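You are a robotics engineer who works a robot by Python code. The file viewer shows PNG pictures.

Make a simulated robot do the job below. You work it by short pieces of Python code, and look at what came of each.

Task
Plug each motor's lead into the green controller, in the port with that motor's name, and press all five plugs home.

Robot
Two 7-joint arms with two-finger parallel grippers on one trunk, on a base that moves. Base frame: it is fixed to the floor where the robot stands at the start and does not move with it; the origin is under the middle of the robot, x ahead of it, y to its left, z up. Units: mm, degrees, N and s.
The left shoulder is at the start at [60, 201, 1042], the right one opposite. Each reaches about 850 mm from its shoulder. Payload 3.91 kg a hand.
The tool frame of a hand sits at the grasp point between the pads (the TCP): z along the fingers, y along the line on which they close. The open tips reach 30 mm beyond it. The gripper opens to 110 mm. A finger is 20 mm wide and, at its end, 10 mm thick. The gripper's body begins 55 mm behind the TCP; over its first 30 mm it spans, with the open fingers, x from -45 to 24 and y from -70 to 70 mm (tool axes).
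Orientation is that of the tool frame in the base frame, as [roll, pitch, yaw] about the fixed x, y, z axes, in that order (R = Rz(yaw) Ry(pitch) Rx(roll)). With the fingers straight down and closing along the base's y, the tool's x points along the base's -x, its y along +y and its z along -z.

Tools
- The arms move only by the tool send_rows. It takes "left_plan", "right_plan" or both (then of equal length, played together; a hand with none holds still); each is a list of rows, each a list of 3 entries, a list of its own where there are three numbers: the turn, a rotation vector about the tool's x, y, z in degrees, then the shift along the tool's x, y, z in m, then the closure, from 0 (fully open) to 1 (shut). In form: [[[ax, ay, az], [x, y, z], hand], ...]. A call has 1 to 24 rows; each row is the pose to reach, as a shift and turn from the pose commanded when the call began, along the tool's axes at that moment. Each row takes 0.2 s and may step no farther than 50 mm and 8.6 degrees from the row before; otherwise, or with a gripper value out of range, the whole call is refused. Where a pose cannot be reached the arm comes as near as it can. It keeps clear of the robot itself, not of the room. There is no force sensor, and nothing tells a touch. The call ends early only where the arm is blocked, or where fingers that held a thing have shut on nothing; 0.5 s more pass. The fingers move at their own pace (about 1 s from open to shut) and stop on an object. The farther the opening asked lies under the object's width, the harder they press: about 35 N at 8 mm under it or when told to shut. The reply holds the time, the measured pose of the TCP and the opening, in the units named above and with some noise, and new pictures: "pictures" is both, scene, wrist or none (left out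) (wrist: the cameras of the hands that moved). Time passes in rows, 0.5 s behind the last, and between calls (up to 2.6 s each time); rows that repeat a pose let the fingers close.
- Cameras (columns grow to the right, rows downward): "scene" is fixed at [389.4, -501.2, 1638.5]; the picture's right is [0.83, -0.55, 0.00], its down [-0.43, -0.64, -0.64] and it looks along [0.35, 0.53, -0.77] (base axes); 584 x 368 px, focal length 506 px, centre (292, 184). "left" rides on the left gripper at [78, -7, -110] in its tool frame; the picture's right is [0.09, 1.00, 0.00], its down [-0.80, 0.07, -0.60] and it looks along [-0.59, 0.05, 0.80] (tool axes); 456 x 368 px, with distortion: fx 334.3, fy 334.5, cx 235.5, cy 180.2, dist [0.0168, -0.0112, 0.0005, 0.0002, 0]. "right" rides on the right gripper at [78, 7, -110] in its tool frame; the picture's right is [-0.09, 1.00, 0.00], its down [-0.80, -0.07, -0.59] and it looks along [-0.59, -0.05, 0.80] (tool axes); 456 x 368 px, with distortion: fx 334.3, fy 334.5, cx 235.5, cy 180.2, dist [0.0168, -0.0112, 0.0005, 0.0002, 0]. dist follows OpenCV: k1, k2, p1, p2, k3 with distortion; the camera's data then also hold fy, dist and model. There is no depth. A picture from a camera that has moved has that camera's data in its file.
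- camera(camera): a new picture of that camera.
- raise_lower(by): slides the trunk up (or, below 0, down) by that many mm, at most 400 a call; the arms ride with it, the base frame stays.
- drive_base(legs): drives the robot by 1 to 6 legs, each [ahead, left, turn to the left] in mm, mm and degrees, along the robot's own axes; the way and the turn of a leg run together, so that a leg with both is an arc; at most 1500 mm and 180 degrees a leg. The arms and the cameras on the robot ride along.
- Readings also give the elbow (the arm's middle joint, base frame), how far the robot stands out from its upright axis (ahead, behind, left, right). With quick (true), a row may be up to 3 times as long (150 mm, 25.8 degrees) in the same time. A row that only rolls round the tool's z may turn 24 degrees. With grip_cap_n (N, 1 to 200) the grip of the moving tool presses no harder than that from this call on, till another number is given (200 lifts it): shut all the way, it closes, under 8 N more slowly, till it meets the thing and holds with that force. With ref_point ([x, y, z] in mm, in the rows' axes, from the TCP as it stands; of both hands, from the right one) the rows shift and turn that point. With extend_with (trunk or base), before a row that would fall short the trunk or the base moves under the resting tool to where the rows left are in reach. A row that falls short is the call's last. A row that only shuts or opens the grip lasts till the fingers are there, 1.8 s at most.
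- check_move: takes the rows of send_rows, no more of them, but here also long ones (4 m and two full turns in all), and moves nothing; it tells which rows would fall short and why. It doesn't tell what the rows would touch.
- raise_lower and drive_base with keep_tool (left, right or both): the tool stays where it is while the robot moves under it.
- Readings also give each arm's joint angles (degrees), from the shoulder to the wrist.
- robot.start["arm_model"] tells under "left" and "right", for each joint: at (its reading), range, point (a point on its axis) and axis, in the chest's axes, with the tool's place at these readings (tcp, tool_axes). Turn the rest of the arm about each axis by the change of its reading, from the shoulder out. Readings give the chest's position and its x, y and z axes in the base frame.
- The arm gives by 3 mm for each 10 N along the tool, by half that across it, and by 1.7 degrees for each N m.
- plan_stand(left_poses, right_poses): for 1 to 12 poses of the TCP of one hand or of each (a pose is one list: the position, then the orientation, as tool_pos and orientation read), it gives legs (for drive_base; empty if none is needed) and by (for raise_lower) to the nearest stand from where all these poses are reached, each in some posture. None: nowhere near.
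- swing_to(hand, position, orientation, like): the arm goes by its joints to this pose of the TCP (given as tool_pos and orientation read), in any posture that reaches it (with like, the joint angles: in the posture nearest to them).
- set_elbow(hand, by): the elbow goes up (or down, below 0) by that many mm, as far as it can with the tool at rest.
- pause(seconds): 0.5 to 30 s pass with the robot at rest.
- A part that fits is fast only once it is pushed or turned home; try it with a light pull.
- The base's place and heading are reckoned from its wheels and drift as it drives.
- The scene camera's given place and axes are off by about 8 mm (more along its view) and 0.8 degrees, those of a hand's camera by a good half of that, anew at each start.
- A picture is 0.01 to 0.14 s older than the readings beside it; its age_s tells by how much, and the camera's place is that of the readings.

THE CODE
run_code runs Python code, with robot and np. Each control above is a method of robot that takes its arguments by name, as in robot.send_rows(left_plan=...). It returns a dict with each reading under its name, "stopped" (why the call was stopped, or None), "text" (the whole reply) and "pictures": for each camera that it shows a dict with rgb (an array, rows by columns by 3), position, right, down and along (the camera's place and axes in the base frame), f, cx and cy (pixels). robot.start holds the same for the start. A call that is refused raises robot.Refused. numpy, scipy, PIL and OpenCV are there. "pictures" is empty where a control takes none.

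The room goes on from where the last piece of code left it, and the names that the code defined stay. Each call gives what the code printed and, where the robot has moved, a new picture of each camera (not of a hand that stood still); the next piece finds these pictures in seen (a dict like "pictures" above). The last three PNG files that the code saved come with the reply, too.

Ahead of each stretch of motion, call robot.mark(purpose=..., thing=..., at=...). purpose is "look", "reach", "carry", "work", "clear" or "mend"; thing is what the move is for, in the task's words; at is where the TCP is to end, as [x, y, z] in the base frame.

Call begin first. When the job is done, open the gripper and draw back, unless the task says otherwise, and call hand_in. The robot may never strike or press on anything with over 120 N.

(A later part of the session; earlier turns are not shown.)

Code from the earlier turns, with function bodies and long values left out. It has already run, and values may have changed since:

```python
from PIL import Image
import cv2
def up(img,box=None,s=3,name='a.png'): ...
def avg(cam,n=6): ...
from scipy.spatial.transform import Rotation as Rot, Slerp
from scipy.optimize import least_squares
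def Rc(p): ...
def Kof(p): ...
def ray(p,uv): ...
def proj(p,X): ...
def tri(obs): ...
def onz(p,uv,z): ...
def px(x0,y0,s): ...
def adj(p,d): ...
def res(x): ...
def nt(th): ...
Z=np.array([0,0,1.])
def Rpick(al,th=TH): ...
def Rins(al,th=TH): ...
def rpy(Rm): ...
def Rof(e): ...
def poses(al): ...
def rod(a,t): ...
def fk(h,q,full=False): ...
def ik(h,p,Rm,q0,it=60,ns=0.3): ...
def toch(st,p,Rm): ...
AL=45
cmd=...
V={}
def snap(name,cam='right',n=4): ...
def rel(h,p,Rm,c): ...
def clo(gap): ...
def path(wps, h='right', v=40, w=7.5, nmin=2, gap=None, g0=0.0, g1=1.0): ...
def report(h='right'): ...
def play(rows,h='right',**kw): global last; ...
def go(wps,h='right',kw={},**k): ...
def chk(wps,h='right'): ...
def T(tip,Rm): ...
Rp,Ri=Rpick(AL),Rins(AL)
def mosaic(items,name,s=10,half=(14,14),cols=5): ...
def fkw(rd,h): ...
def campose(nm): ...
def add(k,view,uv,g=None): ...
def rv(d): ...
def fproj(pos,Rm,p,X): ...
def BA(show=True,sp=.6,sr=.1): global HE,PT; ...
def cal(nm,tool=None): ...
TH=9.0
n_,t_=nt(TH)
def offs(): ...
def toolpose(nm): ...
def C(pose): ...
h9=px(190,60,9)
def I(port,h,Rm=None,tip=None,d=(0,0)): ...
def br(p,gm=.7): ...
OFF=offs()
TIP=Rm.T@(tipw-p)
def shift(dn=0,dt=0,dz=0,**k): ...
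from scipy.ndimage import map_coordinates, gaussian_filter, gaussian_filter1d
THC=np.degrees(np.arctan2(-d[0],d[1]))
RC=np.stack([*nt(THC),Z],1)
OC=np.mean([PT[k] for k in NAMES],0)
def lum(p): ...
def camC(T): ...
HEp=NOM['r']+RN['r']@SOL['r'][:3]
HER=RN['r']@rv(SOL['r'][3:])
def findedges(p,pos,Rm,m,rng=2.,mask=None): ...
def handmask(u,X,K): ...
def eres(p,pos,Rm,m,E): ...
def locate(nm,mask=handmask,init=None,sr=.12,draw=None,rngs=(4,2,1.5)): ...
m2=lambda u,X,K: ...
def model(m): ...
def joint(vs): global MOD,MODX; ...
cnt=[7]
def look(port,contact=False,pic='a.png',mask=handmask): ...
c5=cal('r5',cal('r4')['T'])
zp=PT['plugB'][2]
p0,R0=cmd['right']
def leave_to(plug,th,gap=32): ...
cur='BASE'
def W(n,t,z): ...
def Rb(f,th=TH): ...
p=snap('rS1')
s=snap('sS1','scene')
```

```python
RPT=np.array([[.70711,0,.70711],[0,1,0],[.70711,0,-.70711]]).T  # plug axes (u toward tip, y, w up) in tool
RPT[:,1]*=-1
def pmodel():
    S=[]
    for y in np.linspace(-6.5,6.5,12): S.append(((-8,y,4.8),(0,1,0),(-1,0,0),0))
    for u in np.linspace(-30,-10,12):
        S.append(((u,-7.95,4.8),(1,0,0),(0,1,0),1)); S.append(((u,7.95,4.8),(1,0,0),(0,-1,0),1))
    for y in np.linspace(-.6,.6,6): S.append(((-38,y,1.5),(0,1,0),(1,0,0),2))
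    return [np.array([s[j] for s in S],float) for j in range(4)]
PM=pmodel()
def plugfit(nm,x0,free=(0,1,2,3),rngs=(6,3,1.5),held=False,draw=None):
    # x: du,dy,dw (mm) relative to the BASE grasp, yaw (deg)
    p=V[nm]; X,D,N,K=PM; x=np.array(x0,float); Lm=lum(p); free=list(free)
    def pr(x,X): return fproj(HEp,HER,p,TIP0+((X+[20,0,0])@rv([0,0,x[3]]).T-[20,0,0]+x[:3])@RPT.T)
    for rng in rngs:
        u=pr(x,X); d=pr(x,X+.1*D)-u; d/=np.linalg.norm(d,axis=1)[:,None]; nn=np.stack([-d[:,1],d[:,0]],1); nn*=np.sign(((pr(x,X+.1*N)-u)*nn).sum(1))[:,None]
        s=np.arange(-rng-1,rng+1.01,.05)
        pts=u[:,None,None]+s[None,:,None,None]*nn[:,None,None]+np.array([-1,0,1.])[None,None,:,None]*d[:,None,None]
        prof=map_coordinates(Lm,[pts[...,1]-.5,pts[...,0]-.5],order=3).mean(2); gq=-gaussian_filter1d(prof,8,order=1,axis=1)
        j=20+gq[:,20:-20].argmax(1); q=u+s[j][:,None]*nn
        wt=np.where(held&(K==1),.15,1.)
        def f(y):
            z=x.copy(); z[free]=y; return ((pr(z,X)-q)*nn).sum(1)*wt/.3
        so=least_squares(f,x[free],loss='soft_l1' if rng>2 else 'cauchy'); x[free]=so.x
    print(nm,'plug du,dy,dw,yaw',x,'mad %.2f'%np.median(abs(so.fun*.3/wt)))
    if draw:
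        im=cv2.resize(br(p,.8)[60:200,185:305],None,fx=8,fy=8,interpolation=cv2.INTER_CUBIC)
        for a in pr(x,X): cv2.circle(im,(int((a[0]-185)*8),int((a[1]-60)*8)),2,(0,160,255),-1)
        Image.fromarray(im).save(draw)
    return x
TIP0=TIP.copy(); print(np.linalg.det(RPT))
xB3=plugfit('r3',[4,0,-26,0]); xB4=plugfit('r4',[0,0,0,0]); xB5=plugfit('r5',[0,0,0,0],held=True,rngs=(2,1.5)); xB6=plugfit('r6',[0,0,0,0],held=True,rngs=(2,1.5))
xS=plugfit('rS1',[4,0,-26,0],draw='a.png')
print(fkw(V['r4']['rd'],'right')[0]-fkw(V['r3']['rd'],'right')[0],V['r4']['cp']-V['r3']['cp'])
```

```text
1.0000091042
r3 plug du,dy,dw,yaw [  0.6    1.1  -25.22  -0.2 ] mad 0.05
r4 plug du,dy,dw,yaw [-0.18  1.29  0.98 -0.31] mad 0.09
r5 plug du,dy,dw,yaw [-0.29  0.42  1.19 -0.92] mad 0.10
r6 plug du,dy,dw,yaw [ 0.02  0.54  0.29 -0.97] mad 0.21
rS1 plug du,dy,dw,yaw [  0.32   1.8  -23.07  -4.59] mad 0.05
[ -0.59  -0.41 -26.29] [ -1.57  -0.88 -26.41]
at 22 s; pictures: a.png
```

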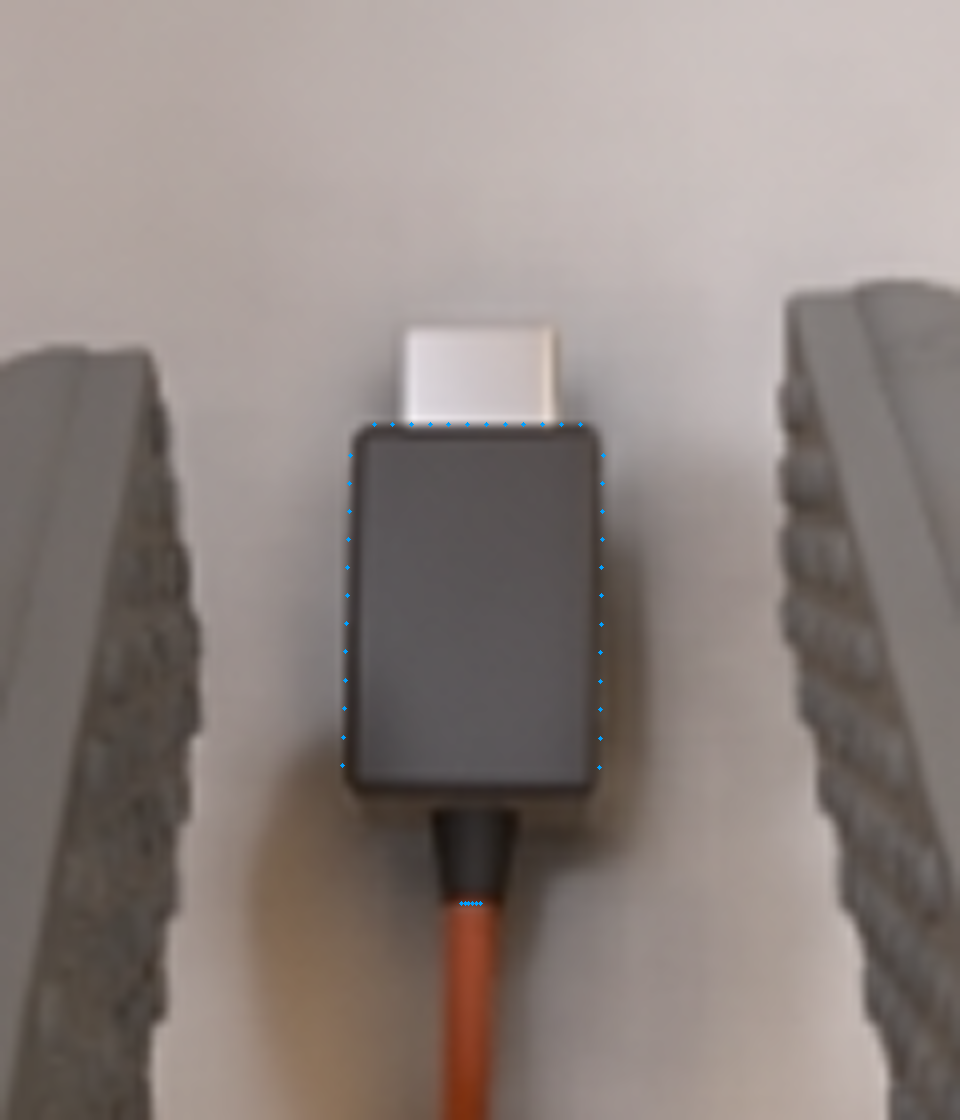

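```python
def grasp(x,nm,dw=0.,gap=26,dy=0.,du=0.):
    p0,R0=cmd['right']; ref=np.array([-0.2+du,0.45+dy,1.0-dw])
    cen=p0+R0@(TIP0+RPT@(x[:3]+[-20,0,0])); R1=rv([0,0,x[3]+.6])@R0
    p1=cen-R1@(TIP0+RPT@(ref+[-20,0,0]))
    rows=path([(p1,R1)],v=11,nmin=3,gap=gap,g1=.6)
    play(rows+[(p1,R1,1.0)])
    p=snap(nm); return plugfit(nm,[du,0,-dw,0],held=True,rngs=(3,1.5),draw='a.png')
xS2=grasp(xS,'rS2')
```

```text
t 24.0 stop None | tcp [ 716.5 -234.4  828.5] meas-cmd [ 0.45 -1.13 -0.04] rot [-0.02  0.39 -0.17] gap 15.0 q [37.9, 57.2, 1.0, 57.0, -28.1, 99.4, -8.8] chest [193.0, 108.3, 1041.4]
rS2 plug du,dy,dw,yaw [ 3.15  0.67 -6.39 -0.03] mad 0.30
at 24 s; pictures: scene, right, a.png
```

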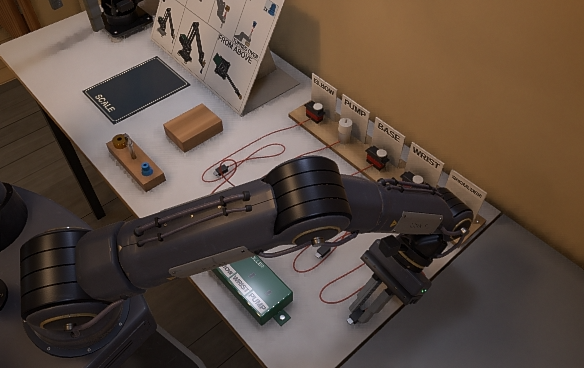

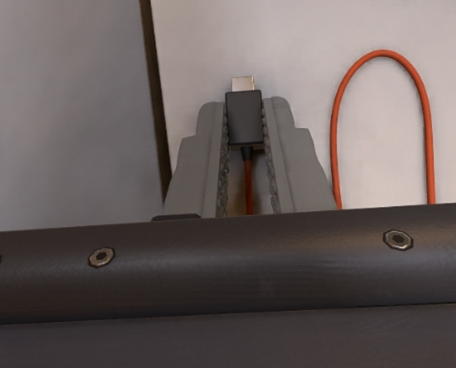

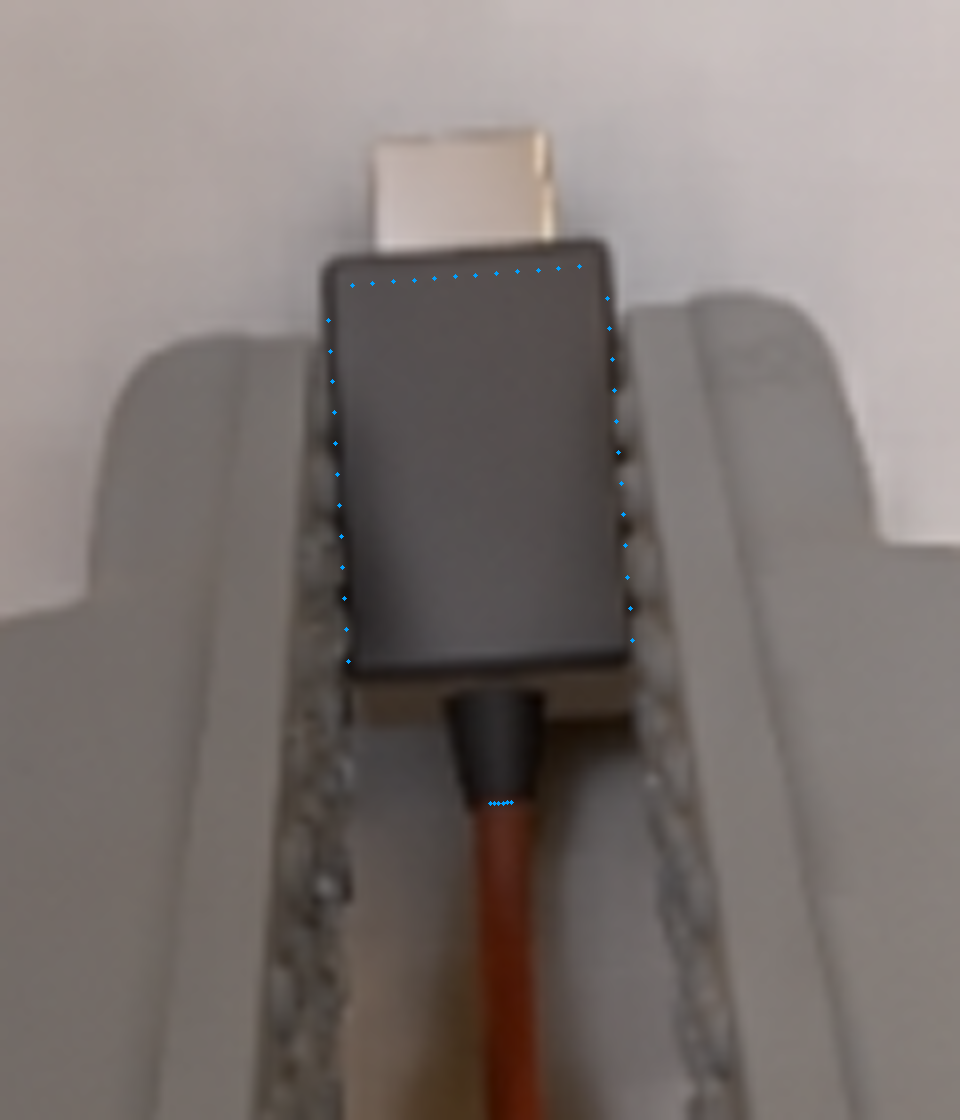

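```python
xS2=plugfit('rS2',[1.7,.5,1,0],held=True,rngs=(3,1.5))
def settip(x):
    global TIP
    d=x[:3]-xB5[:3]; d[1]=d[1]+20*np.radians(x[3]-xB5[3])*.5
    TIP=TIP0+RPT@d; print('TIP',TIP)
settip(xS2)
cur='SHOULDER'
robot.mark(purpose='carry',thing='SHOULDER motor plug',at=[float(v) for v in I(cur,0)[0]])
p0,R0=cmd['right']; Ri=Rins(AL,THC)
rows=path([(p0+30*Z-12*n_,R0),C(T(W(15,-150,885),Rb(.68,4))),C(T(W(-5,-20,895),Rb(.15,4))),C(I(cur,24,Ri))])
rows+=[(*C(I(cur,h,Ri,d=(0,-.3))),1) for h in (14,8,5)]
play(rows)
e=look(cur); plugfit('r%d'%cnt[0],xS2,held=True,rngs=(3,1.5))
```

```text
rS2 plug du,dy,dw,yaw [ 1.57  0.53  1.31 -0.7 ] mad 0.12
TIP [12.74  0.41 46.6 ]
t 28.8 stop None | tcp [563.1 -13.9 878. ] meas-cmd [-0.32 -1.24 -0.98] rot [ 0.16  0.29 -0.12] gap 15.0 q [68.2, 24.6, 33.4, 128.2, 17.5, 40.2, -130.7] chest [191.9, 107.7, 1041.3]
r12 corr [-0.78  0.31 -1.17 -0.1   0.07 -0.05] +- [0.15 0.16 0.2  0.06 0.08 0.04] n 118 mad 0.06 inl 118
r12 tip-port [-1.   -0.18  2.94] cmd [ 0.09 -0.22  5.  ] rot [-0.03  0.12 -0.06]
r12 plug du,dy,dw,yaw [ 1.91  0.55  0.44 -0.74] mad 0.16
at 29 s; pictures: scene, right, a.png
```

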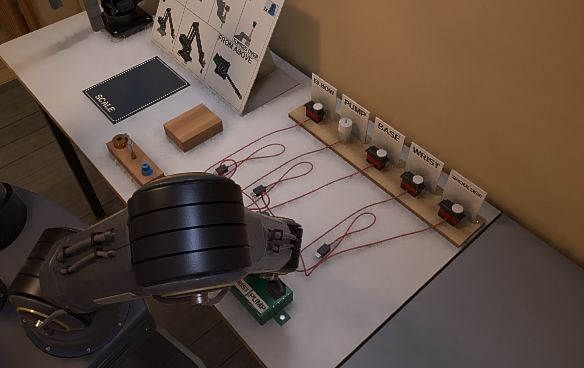

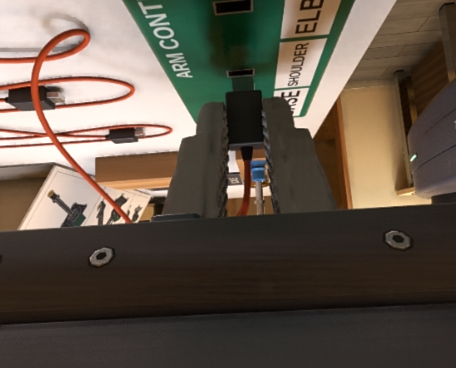

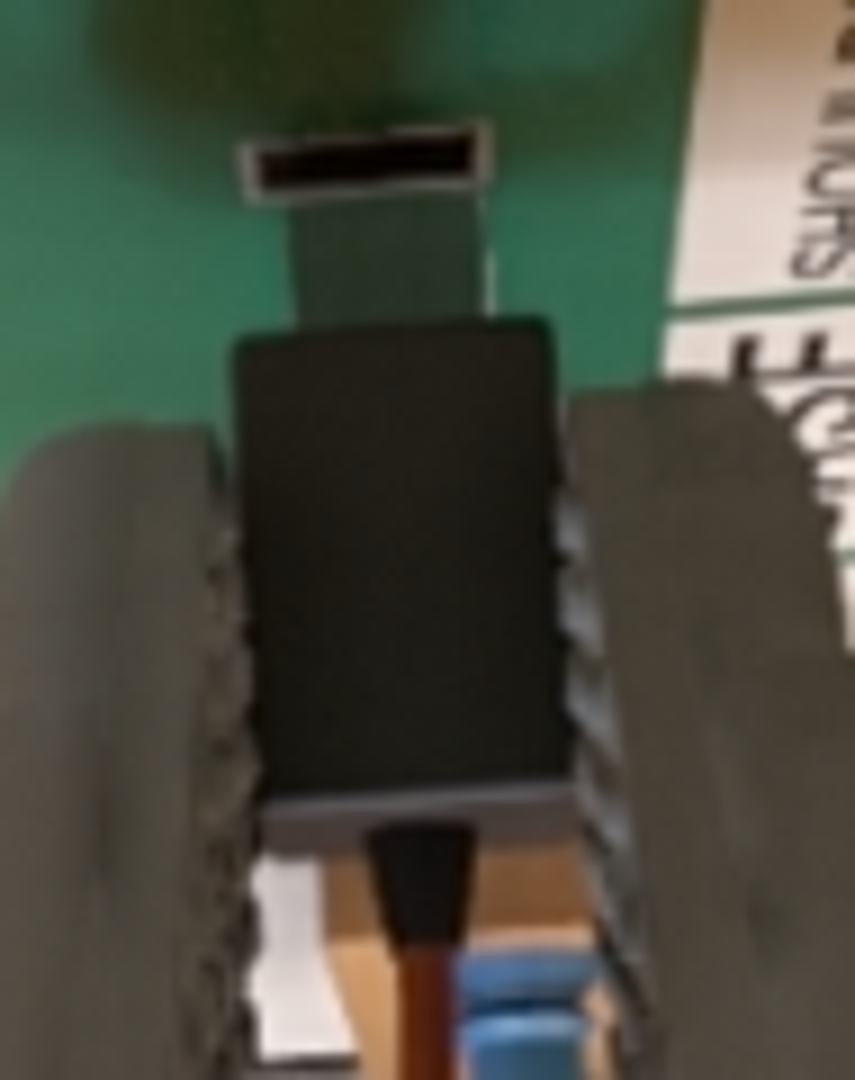

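```python
def start_in(e):
    robot.mark(purpose='work',thing=cur+' motor plug',at=[float(v) for v in I(cur,-8.5)[0]])
    p0,R0=cmd['right']; p1=p0+.9*((0-e[0])*n_+(.5-e[1])*t_)
    play([(p1-max(e[2]-2.5,0.3)*Z,R0,1),(p1-(e[2]-.7)*Z,R0,1),(p1-(e[2]+1.2)*Z,R0,1),(p1-(e[2]+3.2)*Z,R0,1)])
    return look(cur,True)
e=start_in(e)
```

```text
t 29.9 stop None | tcp [563.9 -12.5 873.6] meas-cmd [-0.32 -0.59  0.76] rot [ 0.16  0.29 -0.22] gap 15.0 q [68.0, 25.7, 33.1, 128.1, 17.2, 39.3, -130.8] chest [191.8, 107.9, 1041.4]
r13 corr [-0.21  0.35  0.98 -0.05 -0.08 -0.07] +- [0.15 0.19 0.19 0.06 0.1  0.04] n 102 mad 0.05 inl 102
r13 tip-port [ 0.08  0.64 -1.42] cmd [ 0.99  0.39 -1.14] rot [ 0.13  0.02 -0.14]
at 30 s; pictures: scene, right, a.png
```

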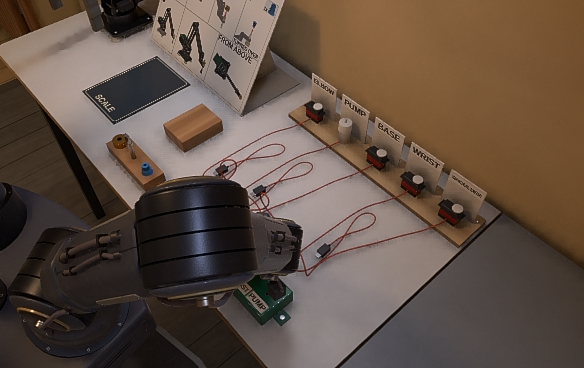

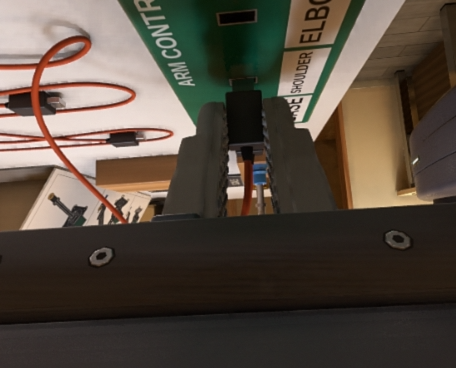

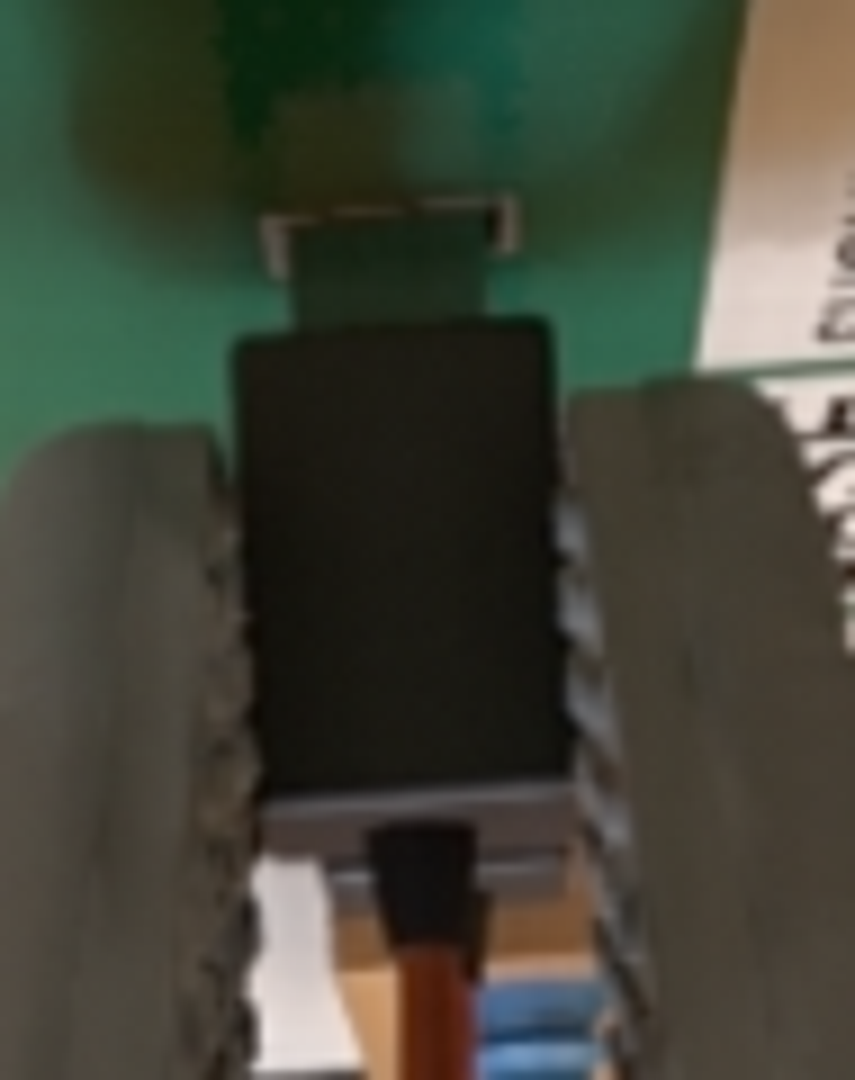

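```python
def press(tot,dn=0.):
    p0,R0=cmd['right']; p1=p0+dn*n_
    play([(p1-f*tot*Z+b*t_,R0,1) for f,b in [(.19,0),(.43,0),(.67,0),(.86,.5),(1,1)]])
    return look(cur,True)
e=press(11.5,-.2)
```

```text
t 31.1 stop None | tcp [564.2 -13.4 867.1] meas-cmd [ 0.34 -2.44  5.76] rot [0.5  0.06 0.09] gap 15.0 q [68.1, 27.6, 32.7, 127.7, 16.6, 38.4, -131.6] chest [191.6, 108.4, 1041.9]
r14 corr [-1.02  0.49 -0.47 -0.05 -0.   -0.06] +- [0.14 0.18 0.15 0.06 0.1  0.04] n 94 mad 0.05 inl 94
r14 tip-port [ 0.02  0.78 -8.51] cmd [  0.79   1.39 -12.64] rot [ 0.49 -0.2   0.15]
at 31 s; pictures: scene, right, a.png
```

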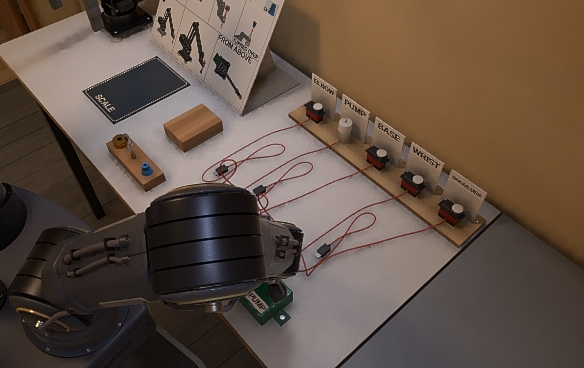

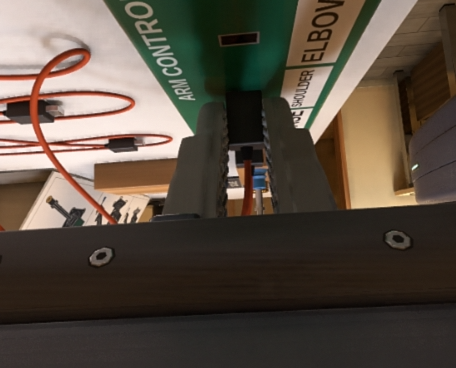

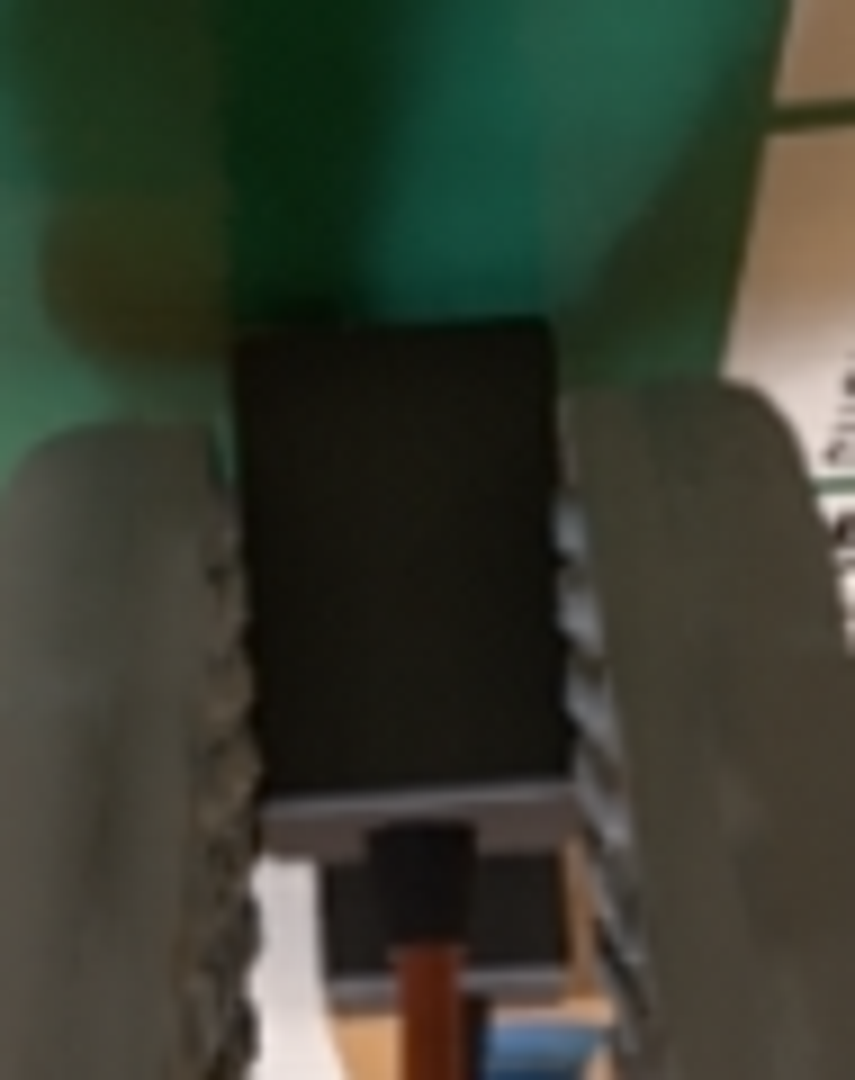

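```python
def pull():
    p0,R0=cmd['right']; cz=(p0+OFF[0]+rv(OFF[1])@R0@TIP-OC)[2]; d=-6.5-cz
    play([(p0+.55*d*Z-.5*t_,R0,1),(p0+d*Z-.8*t_,R0,1)])
    return look(cur,True)
e=pull()
if e[2]<-8.2: leave_to('plugE',9)
```

```text
t 31.7 stop None | tcp [564.3 -13.2 867.3] meas-cmd [ 0.31 -1.45 -0.18] rot [0.26 0.3  0.18] gap 15.0 q [67.9, 27.2, 32.7, 127.8, 16.4, 38.4, -131.2] chest [191.8, 107.8, 1040.9]
r15 corr [-1.15  0.75 -0.24 -0.09 -0.05 -0.15] +- [0.15 0.19 0.16 0.06 0.1  0.04] n 94 mad 0.06 inl 94
r15 tip-port [-0.01  0.74 -8.52] cmd [ 0.79  0.59 -6.5 ] rot [ 0.21 -0.02  0.13]
t 33.2 stop None | tcp [567.4 -38.4 890.1] meas-cmd [-0.38 -2.2  -0.43] rot [-0.27 -0.14  0.12] gap 31.9 q [71.5, 21.7, 33.2, 125.9, 17.0, 45.9, -132.7] chest [191.9, 107.4, 1041.2]
at 33 s; pictures: scene, right, a.png, c.png
```

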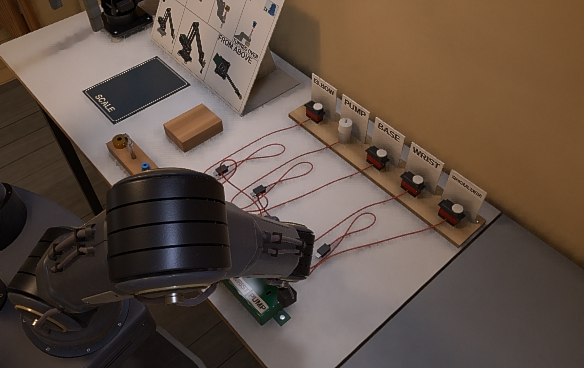

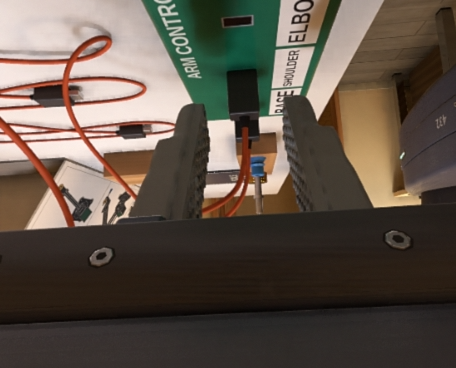

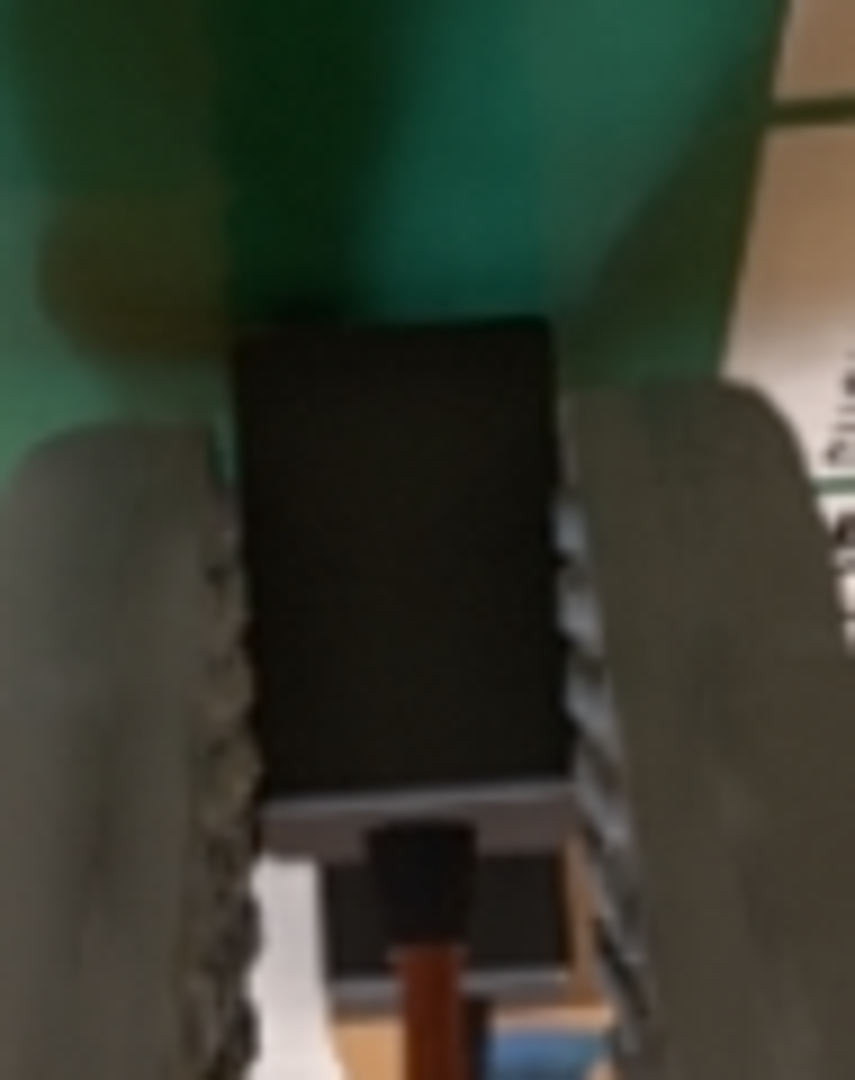

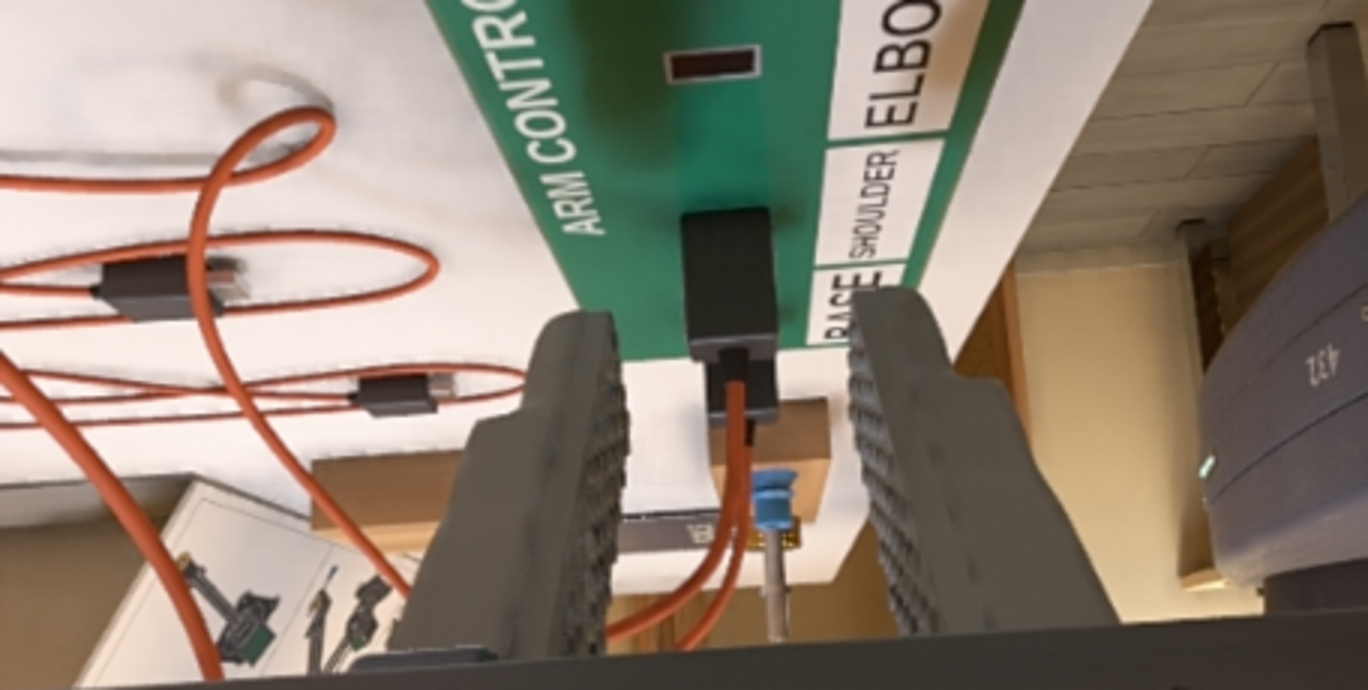

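```python
s=snap('sS3','scene'); up(br(s,.8),(190,130,400,300),6,'b.png')
def ont(p,uv,t):
    o,v=ray(p,uv); o=(o-OC)@RC; v=v@RC; return o+v*(t-o[1])/v[1]
cs_=cal('s0')
for t in (60,80,100): print(ont(cs_,(229,159.5),t))
c=cal('r16'); c15=cal('r13')
print(ont(c,(136,196),90),ont(c,(72,225),20),ont(c,(0,122),0))
print((tri([(c,(66,78)),(cal('r11'),(3,45))])[0]-OC)@RC)
```

```text
[ 49.81  60.   184.93]
[ 61.97  80.   159.74]
[ 74.13 100.   134.55]
[75.81 90.   57.47] [78.89 20.   76.88] [97.69  0.   35.46]
[108.2   61.38 -11.08]
at 33 s; pictures: b.png
```

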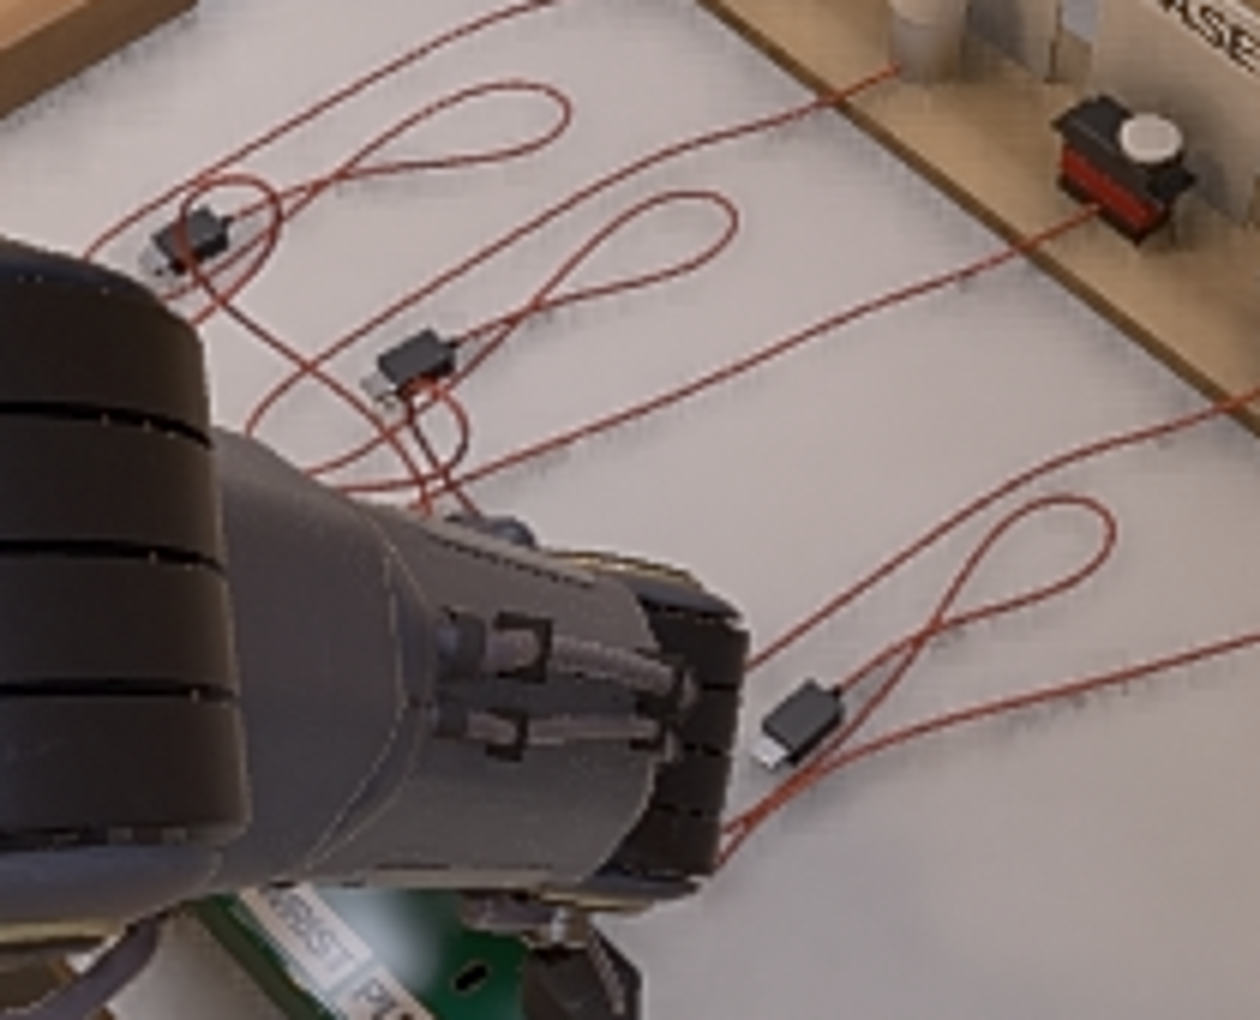

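```python
zc=OC[2]
robot.mark(purpose='reach',thing='ELBOW motor plug',at=[float(v) for v in T(PT['plugE'],Rp)[0]])
wps=[C(T(W(-3,-18,zc+80),Rb(.06))),C(T(W(5,-5,zc+130),Rb(.3))),C(T(W(70,110,zc+138),Rb(.65))),C(T(W(124,205,zc+75),Rb(.93))),C(T(PT['plugE']+20*Z+1*n_,Rpick(AL,8)))]
rows=path(wps); print(len(rows)); chk(rows[:24])
play(rows)
p=snap('rE1'); xE=plugfit('rE1',[0,0,-21,0],draw='a.png')
s=snap('sE1','scene'); up(br(s,.8),(170,120,400,340),5,'b.png')
```

```text
19
every row is in reach
t 37.4 stop None | tcp [674.3 200.1 853.3] meas-cmd [-0.37  1.46  2.69] rot [ 0.02 -0.11 -0.16] gap 31.9 q [3.3, 72.0, 22.8, 56.4, -18.6, 99.3, 38.2] chest [192.3, 108.4, 1041.3]
rE1 plug du,dy,dw,yaw [  1.28   3.03 -22.59  -2.41] mad 0.04
at 37 s; pictures: scene, right, a.png, b.png
```

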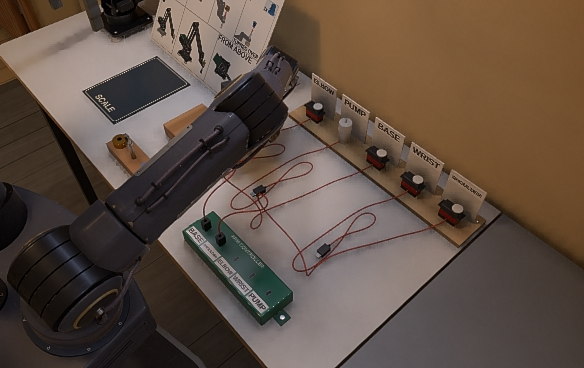

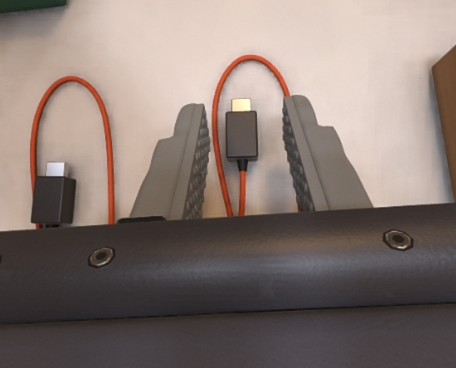

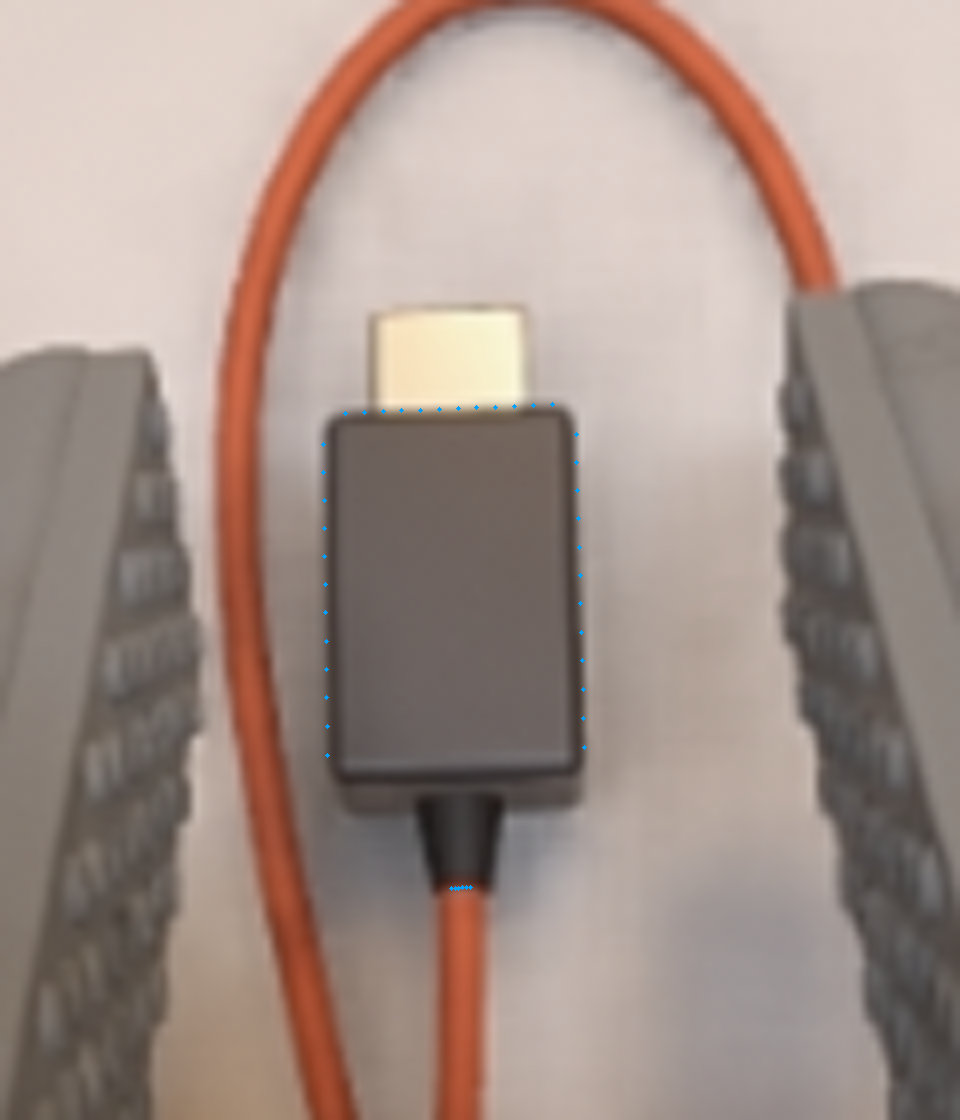

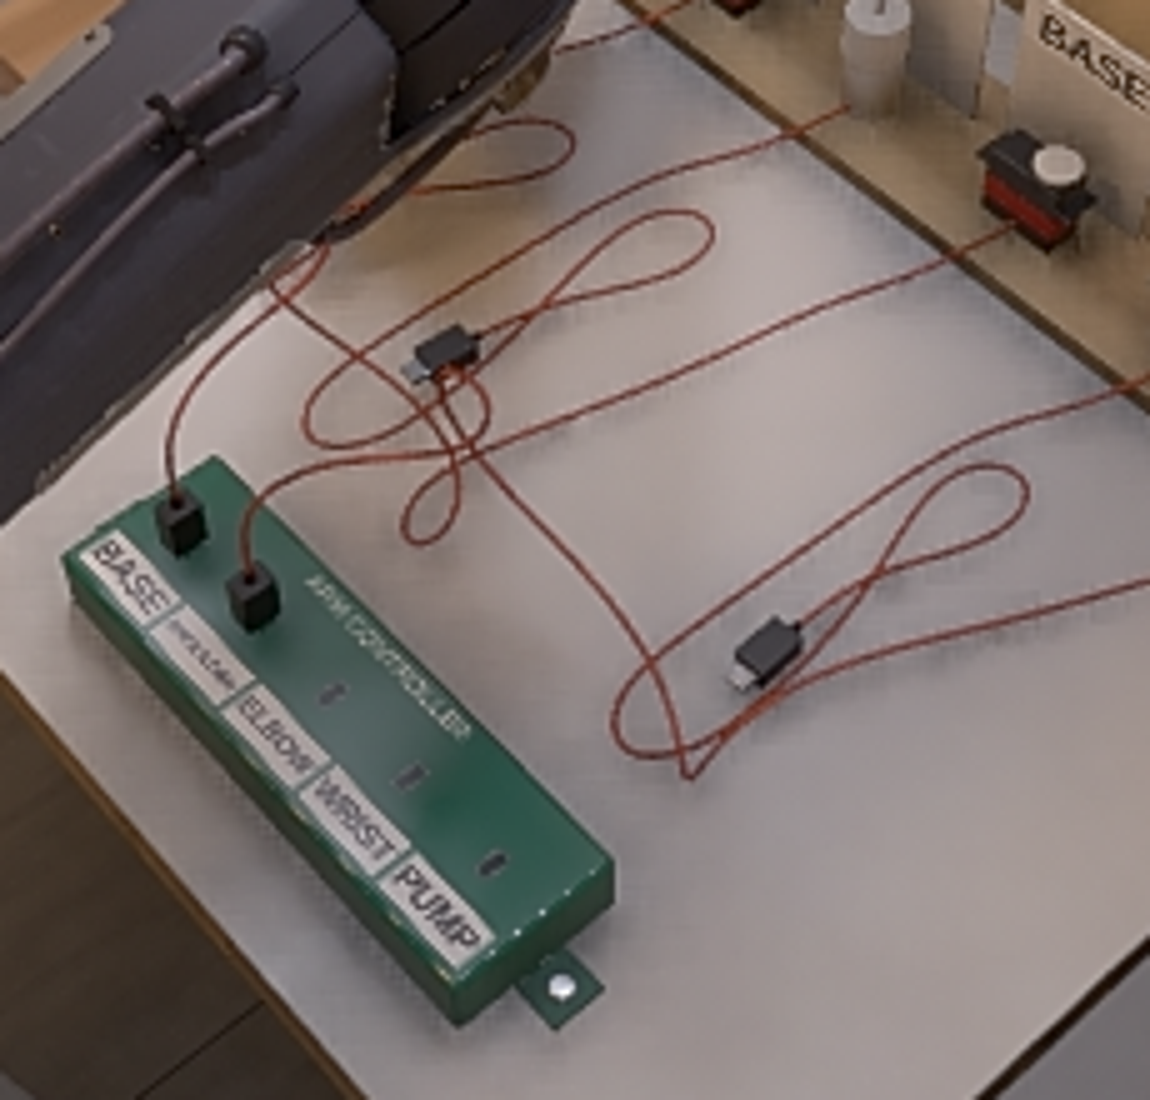

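```python
def grasp(x,nm,dw=0.,gap=26,dy=0.,du=0.):
    p0,R0=cmd['right']; ref=np.array([-0.2+du,0.45+dy,1.0-dw])
    cen=p0+R0@(TIP0+RPT@(x[:3]+[-20,0,0])); R1=rv([0,0,x[3]+.6])@R0
    p1=cen-R1@(TIP0+RPT@(ref+[-20,0,0]))
    rows=path([(p1,R1)],v=11,nmin=3,gap=gap,g1=.6)
    play(rows+[(p1,R1,1.0)])
    p=snap(nm); x=plugfit(nm,[du,0.5,1-dw,-.7],free=(0,),held=True,rngs=(8,)); return plugfit(nm,x,held=True,rngs=(2,1.5),draw='a.png')
xE2=grasp(xE,'rE2',dw=2.7,du=-1,gap=24)
```

```text
t 39.1 stop None | tcp [672.1 194.5 831.4] meas-cmd [-0.62 -0.65  1.69] rot [ 0.24 -0.19 -0.17] gap 14.6 q [5.6, 73.3, 23.7, 58.0, -19.7, 96.2, 39.1] chest [192.2, 109.1, 1043.1]
rE2 plug du,dy,dw,yaw [-1.58  0.5  -1.7  -0.7 ] mad 0.36
rE2 plug du,dy,dw,yaw [-1.65  0.57 -1.49  0.03] mad 0.17
at 39 s; pictures: scene, right, a.png
```

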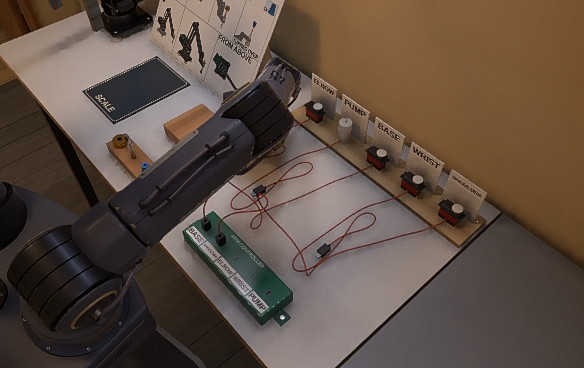

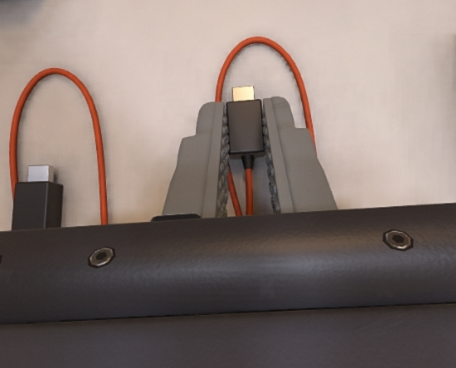

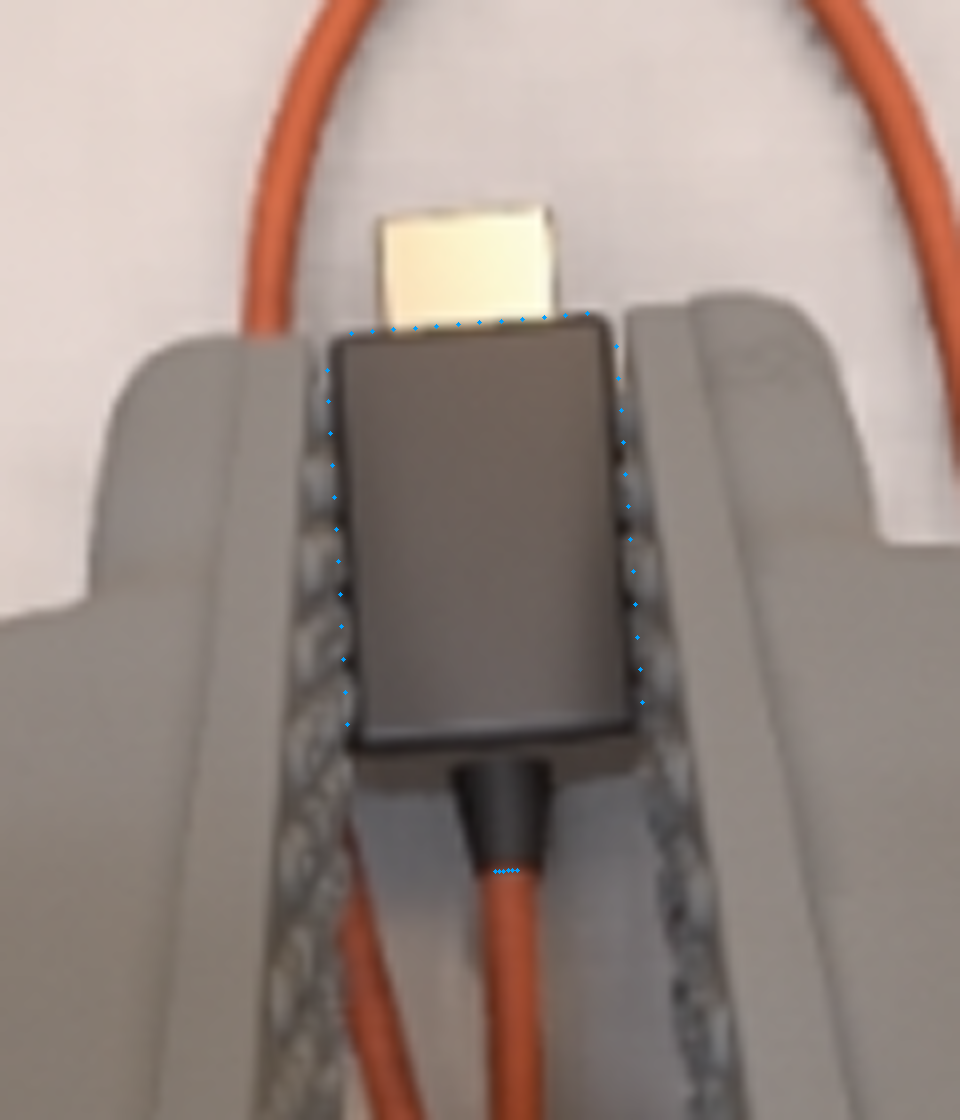

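```python
settip(xE2); cur='ELBOW'
robot.mark(purpose='carry',thing='ELBOW motor plug',at=[float(v) for v in I(cur,0)[0]])
p0,R0=cmd['right']
rows=path([(p0+40*Z-8*n_,R0),C(T(W(75,205,zc+110),Rb(.8,6))),C(T(W(15,110,zc+145),Rb(.48,6))),C(T(W(-8,0,zc+110),Rb(.15,6))),C(I(cur,24,Ri,d=(.5,.2)))])
rows+=[(*C(I(cur,h,Ri,d=(.6,.3))),1) for h in (14,9,6)]
print(len(rows)); play(rows)
e=look(cur); plugfit('r%d'%cnt[0],xE2,held=True,rngs=(3,1.5))
```

```text
TIP [ 8.49  0.25 46.3 ]
22
t 43.9 stop None | tcp [571.5 -62.  879.6] meas-cmd [ 0.23 -1.67  2.85] rot [-0.2   0.01 -0.13] gap 14.6 q [74.7, 24.1, 32.8, 123.0, 14.0, 47.8, -133.6] chest [191.7, 106.6, 1042.4]
r17 corr [-1.27 -0.13 -0.06 -0.11 -0.09 -0.05] +- [0.15 0.17 0.22 0.06 0.09 0.04] n 125 mad 0.06 inl 124
r17 tip-port [-0.11 -0.24  6.41] cmd [0.61 0.26 6.  ] rot [-0.23 -0.11 -0.08]
r17 plug du,dy,dw,yaw [-1.35  0.58 -2.26 -0.18] mad 0.19
at 44 s; pictures: scene, right, a.png
```

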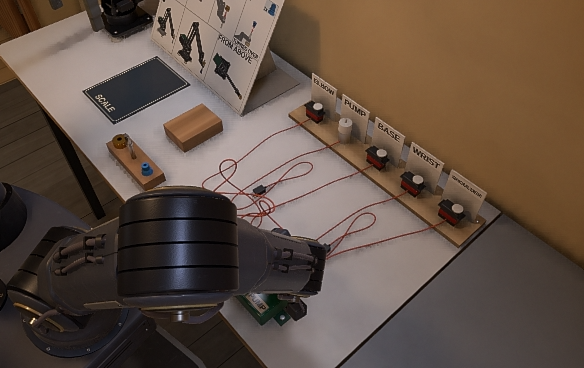

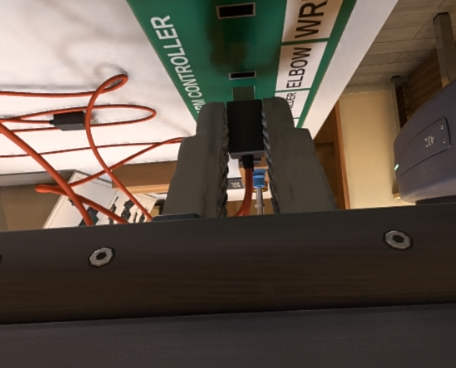

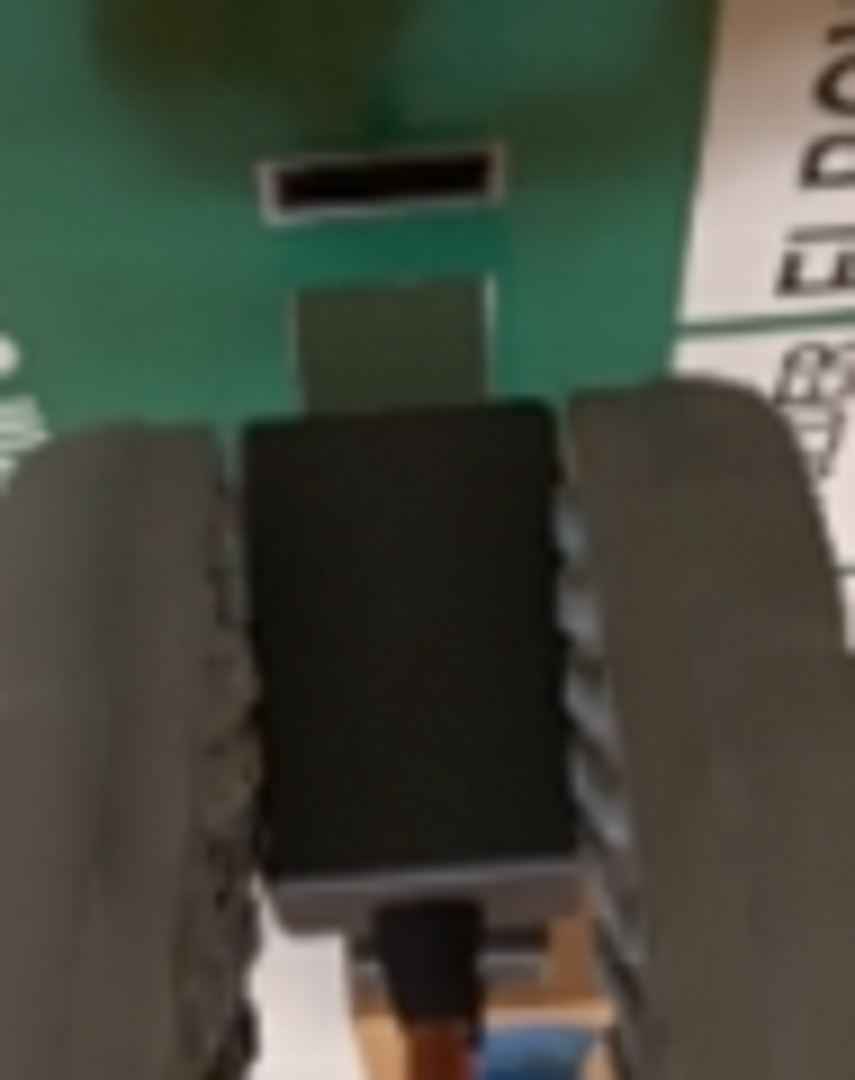

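```python
e=start_in(e)
```

```text
t 45.0 stop None | tcp [572.5 -60.6 872.5] meas-cmd [ 1.24 -0.95  5.36] rot [-0.11  0.1  -0.06] gap 14.6 q [74.3, 26.0, 32.3, 122.8, 13.3, 46.3, -133.8] chest [191.5, 106.4, 1042.5]
r18 corr [-1.19 -0.01 -1.49 -0.12 -0.07 -0.03] +- [0.16 0.2  0.19 0.07 0.1  0.04] n 99 mad 0.06 inl 99
r18 tip-port [ 0.77  0.71 -2.27] cmd [ 0.7   0.93 -3.61] rot [-0.19 -0.08 -0.04]
at 45 s; pictures: scene, right, a.png
```

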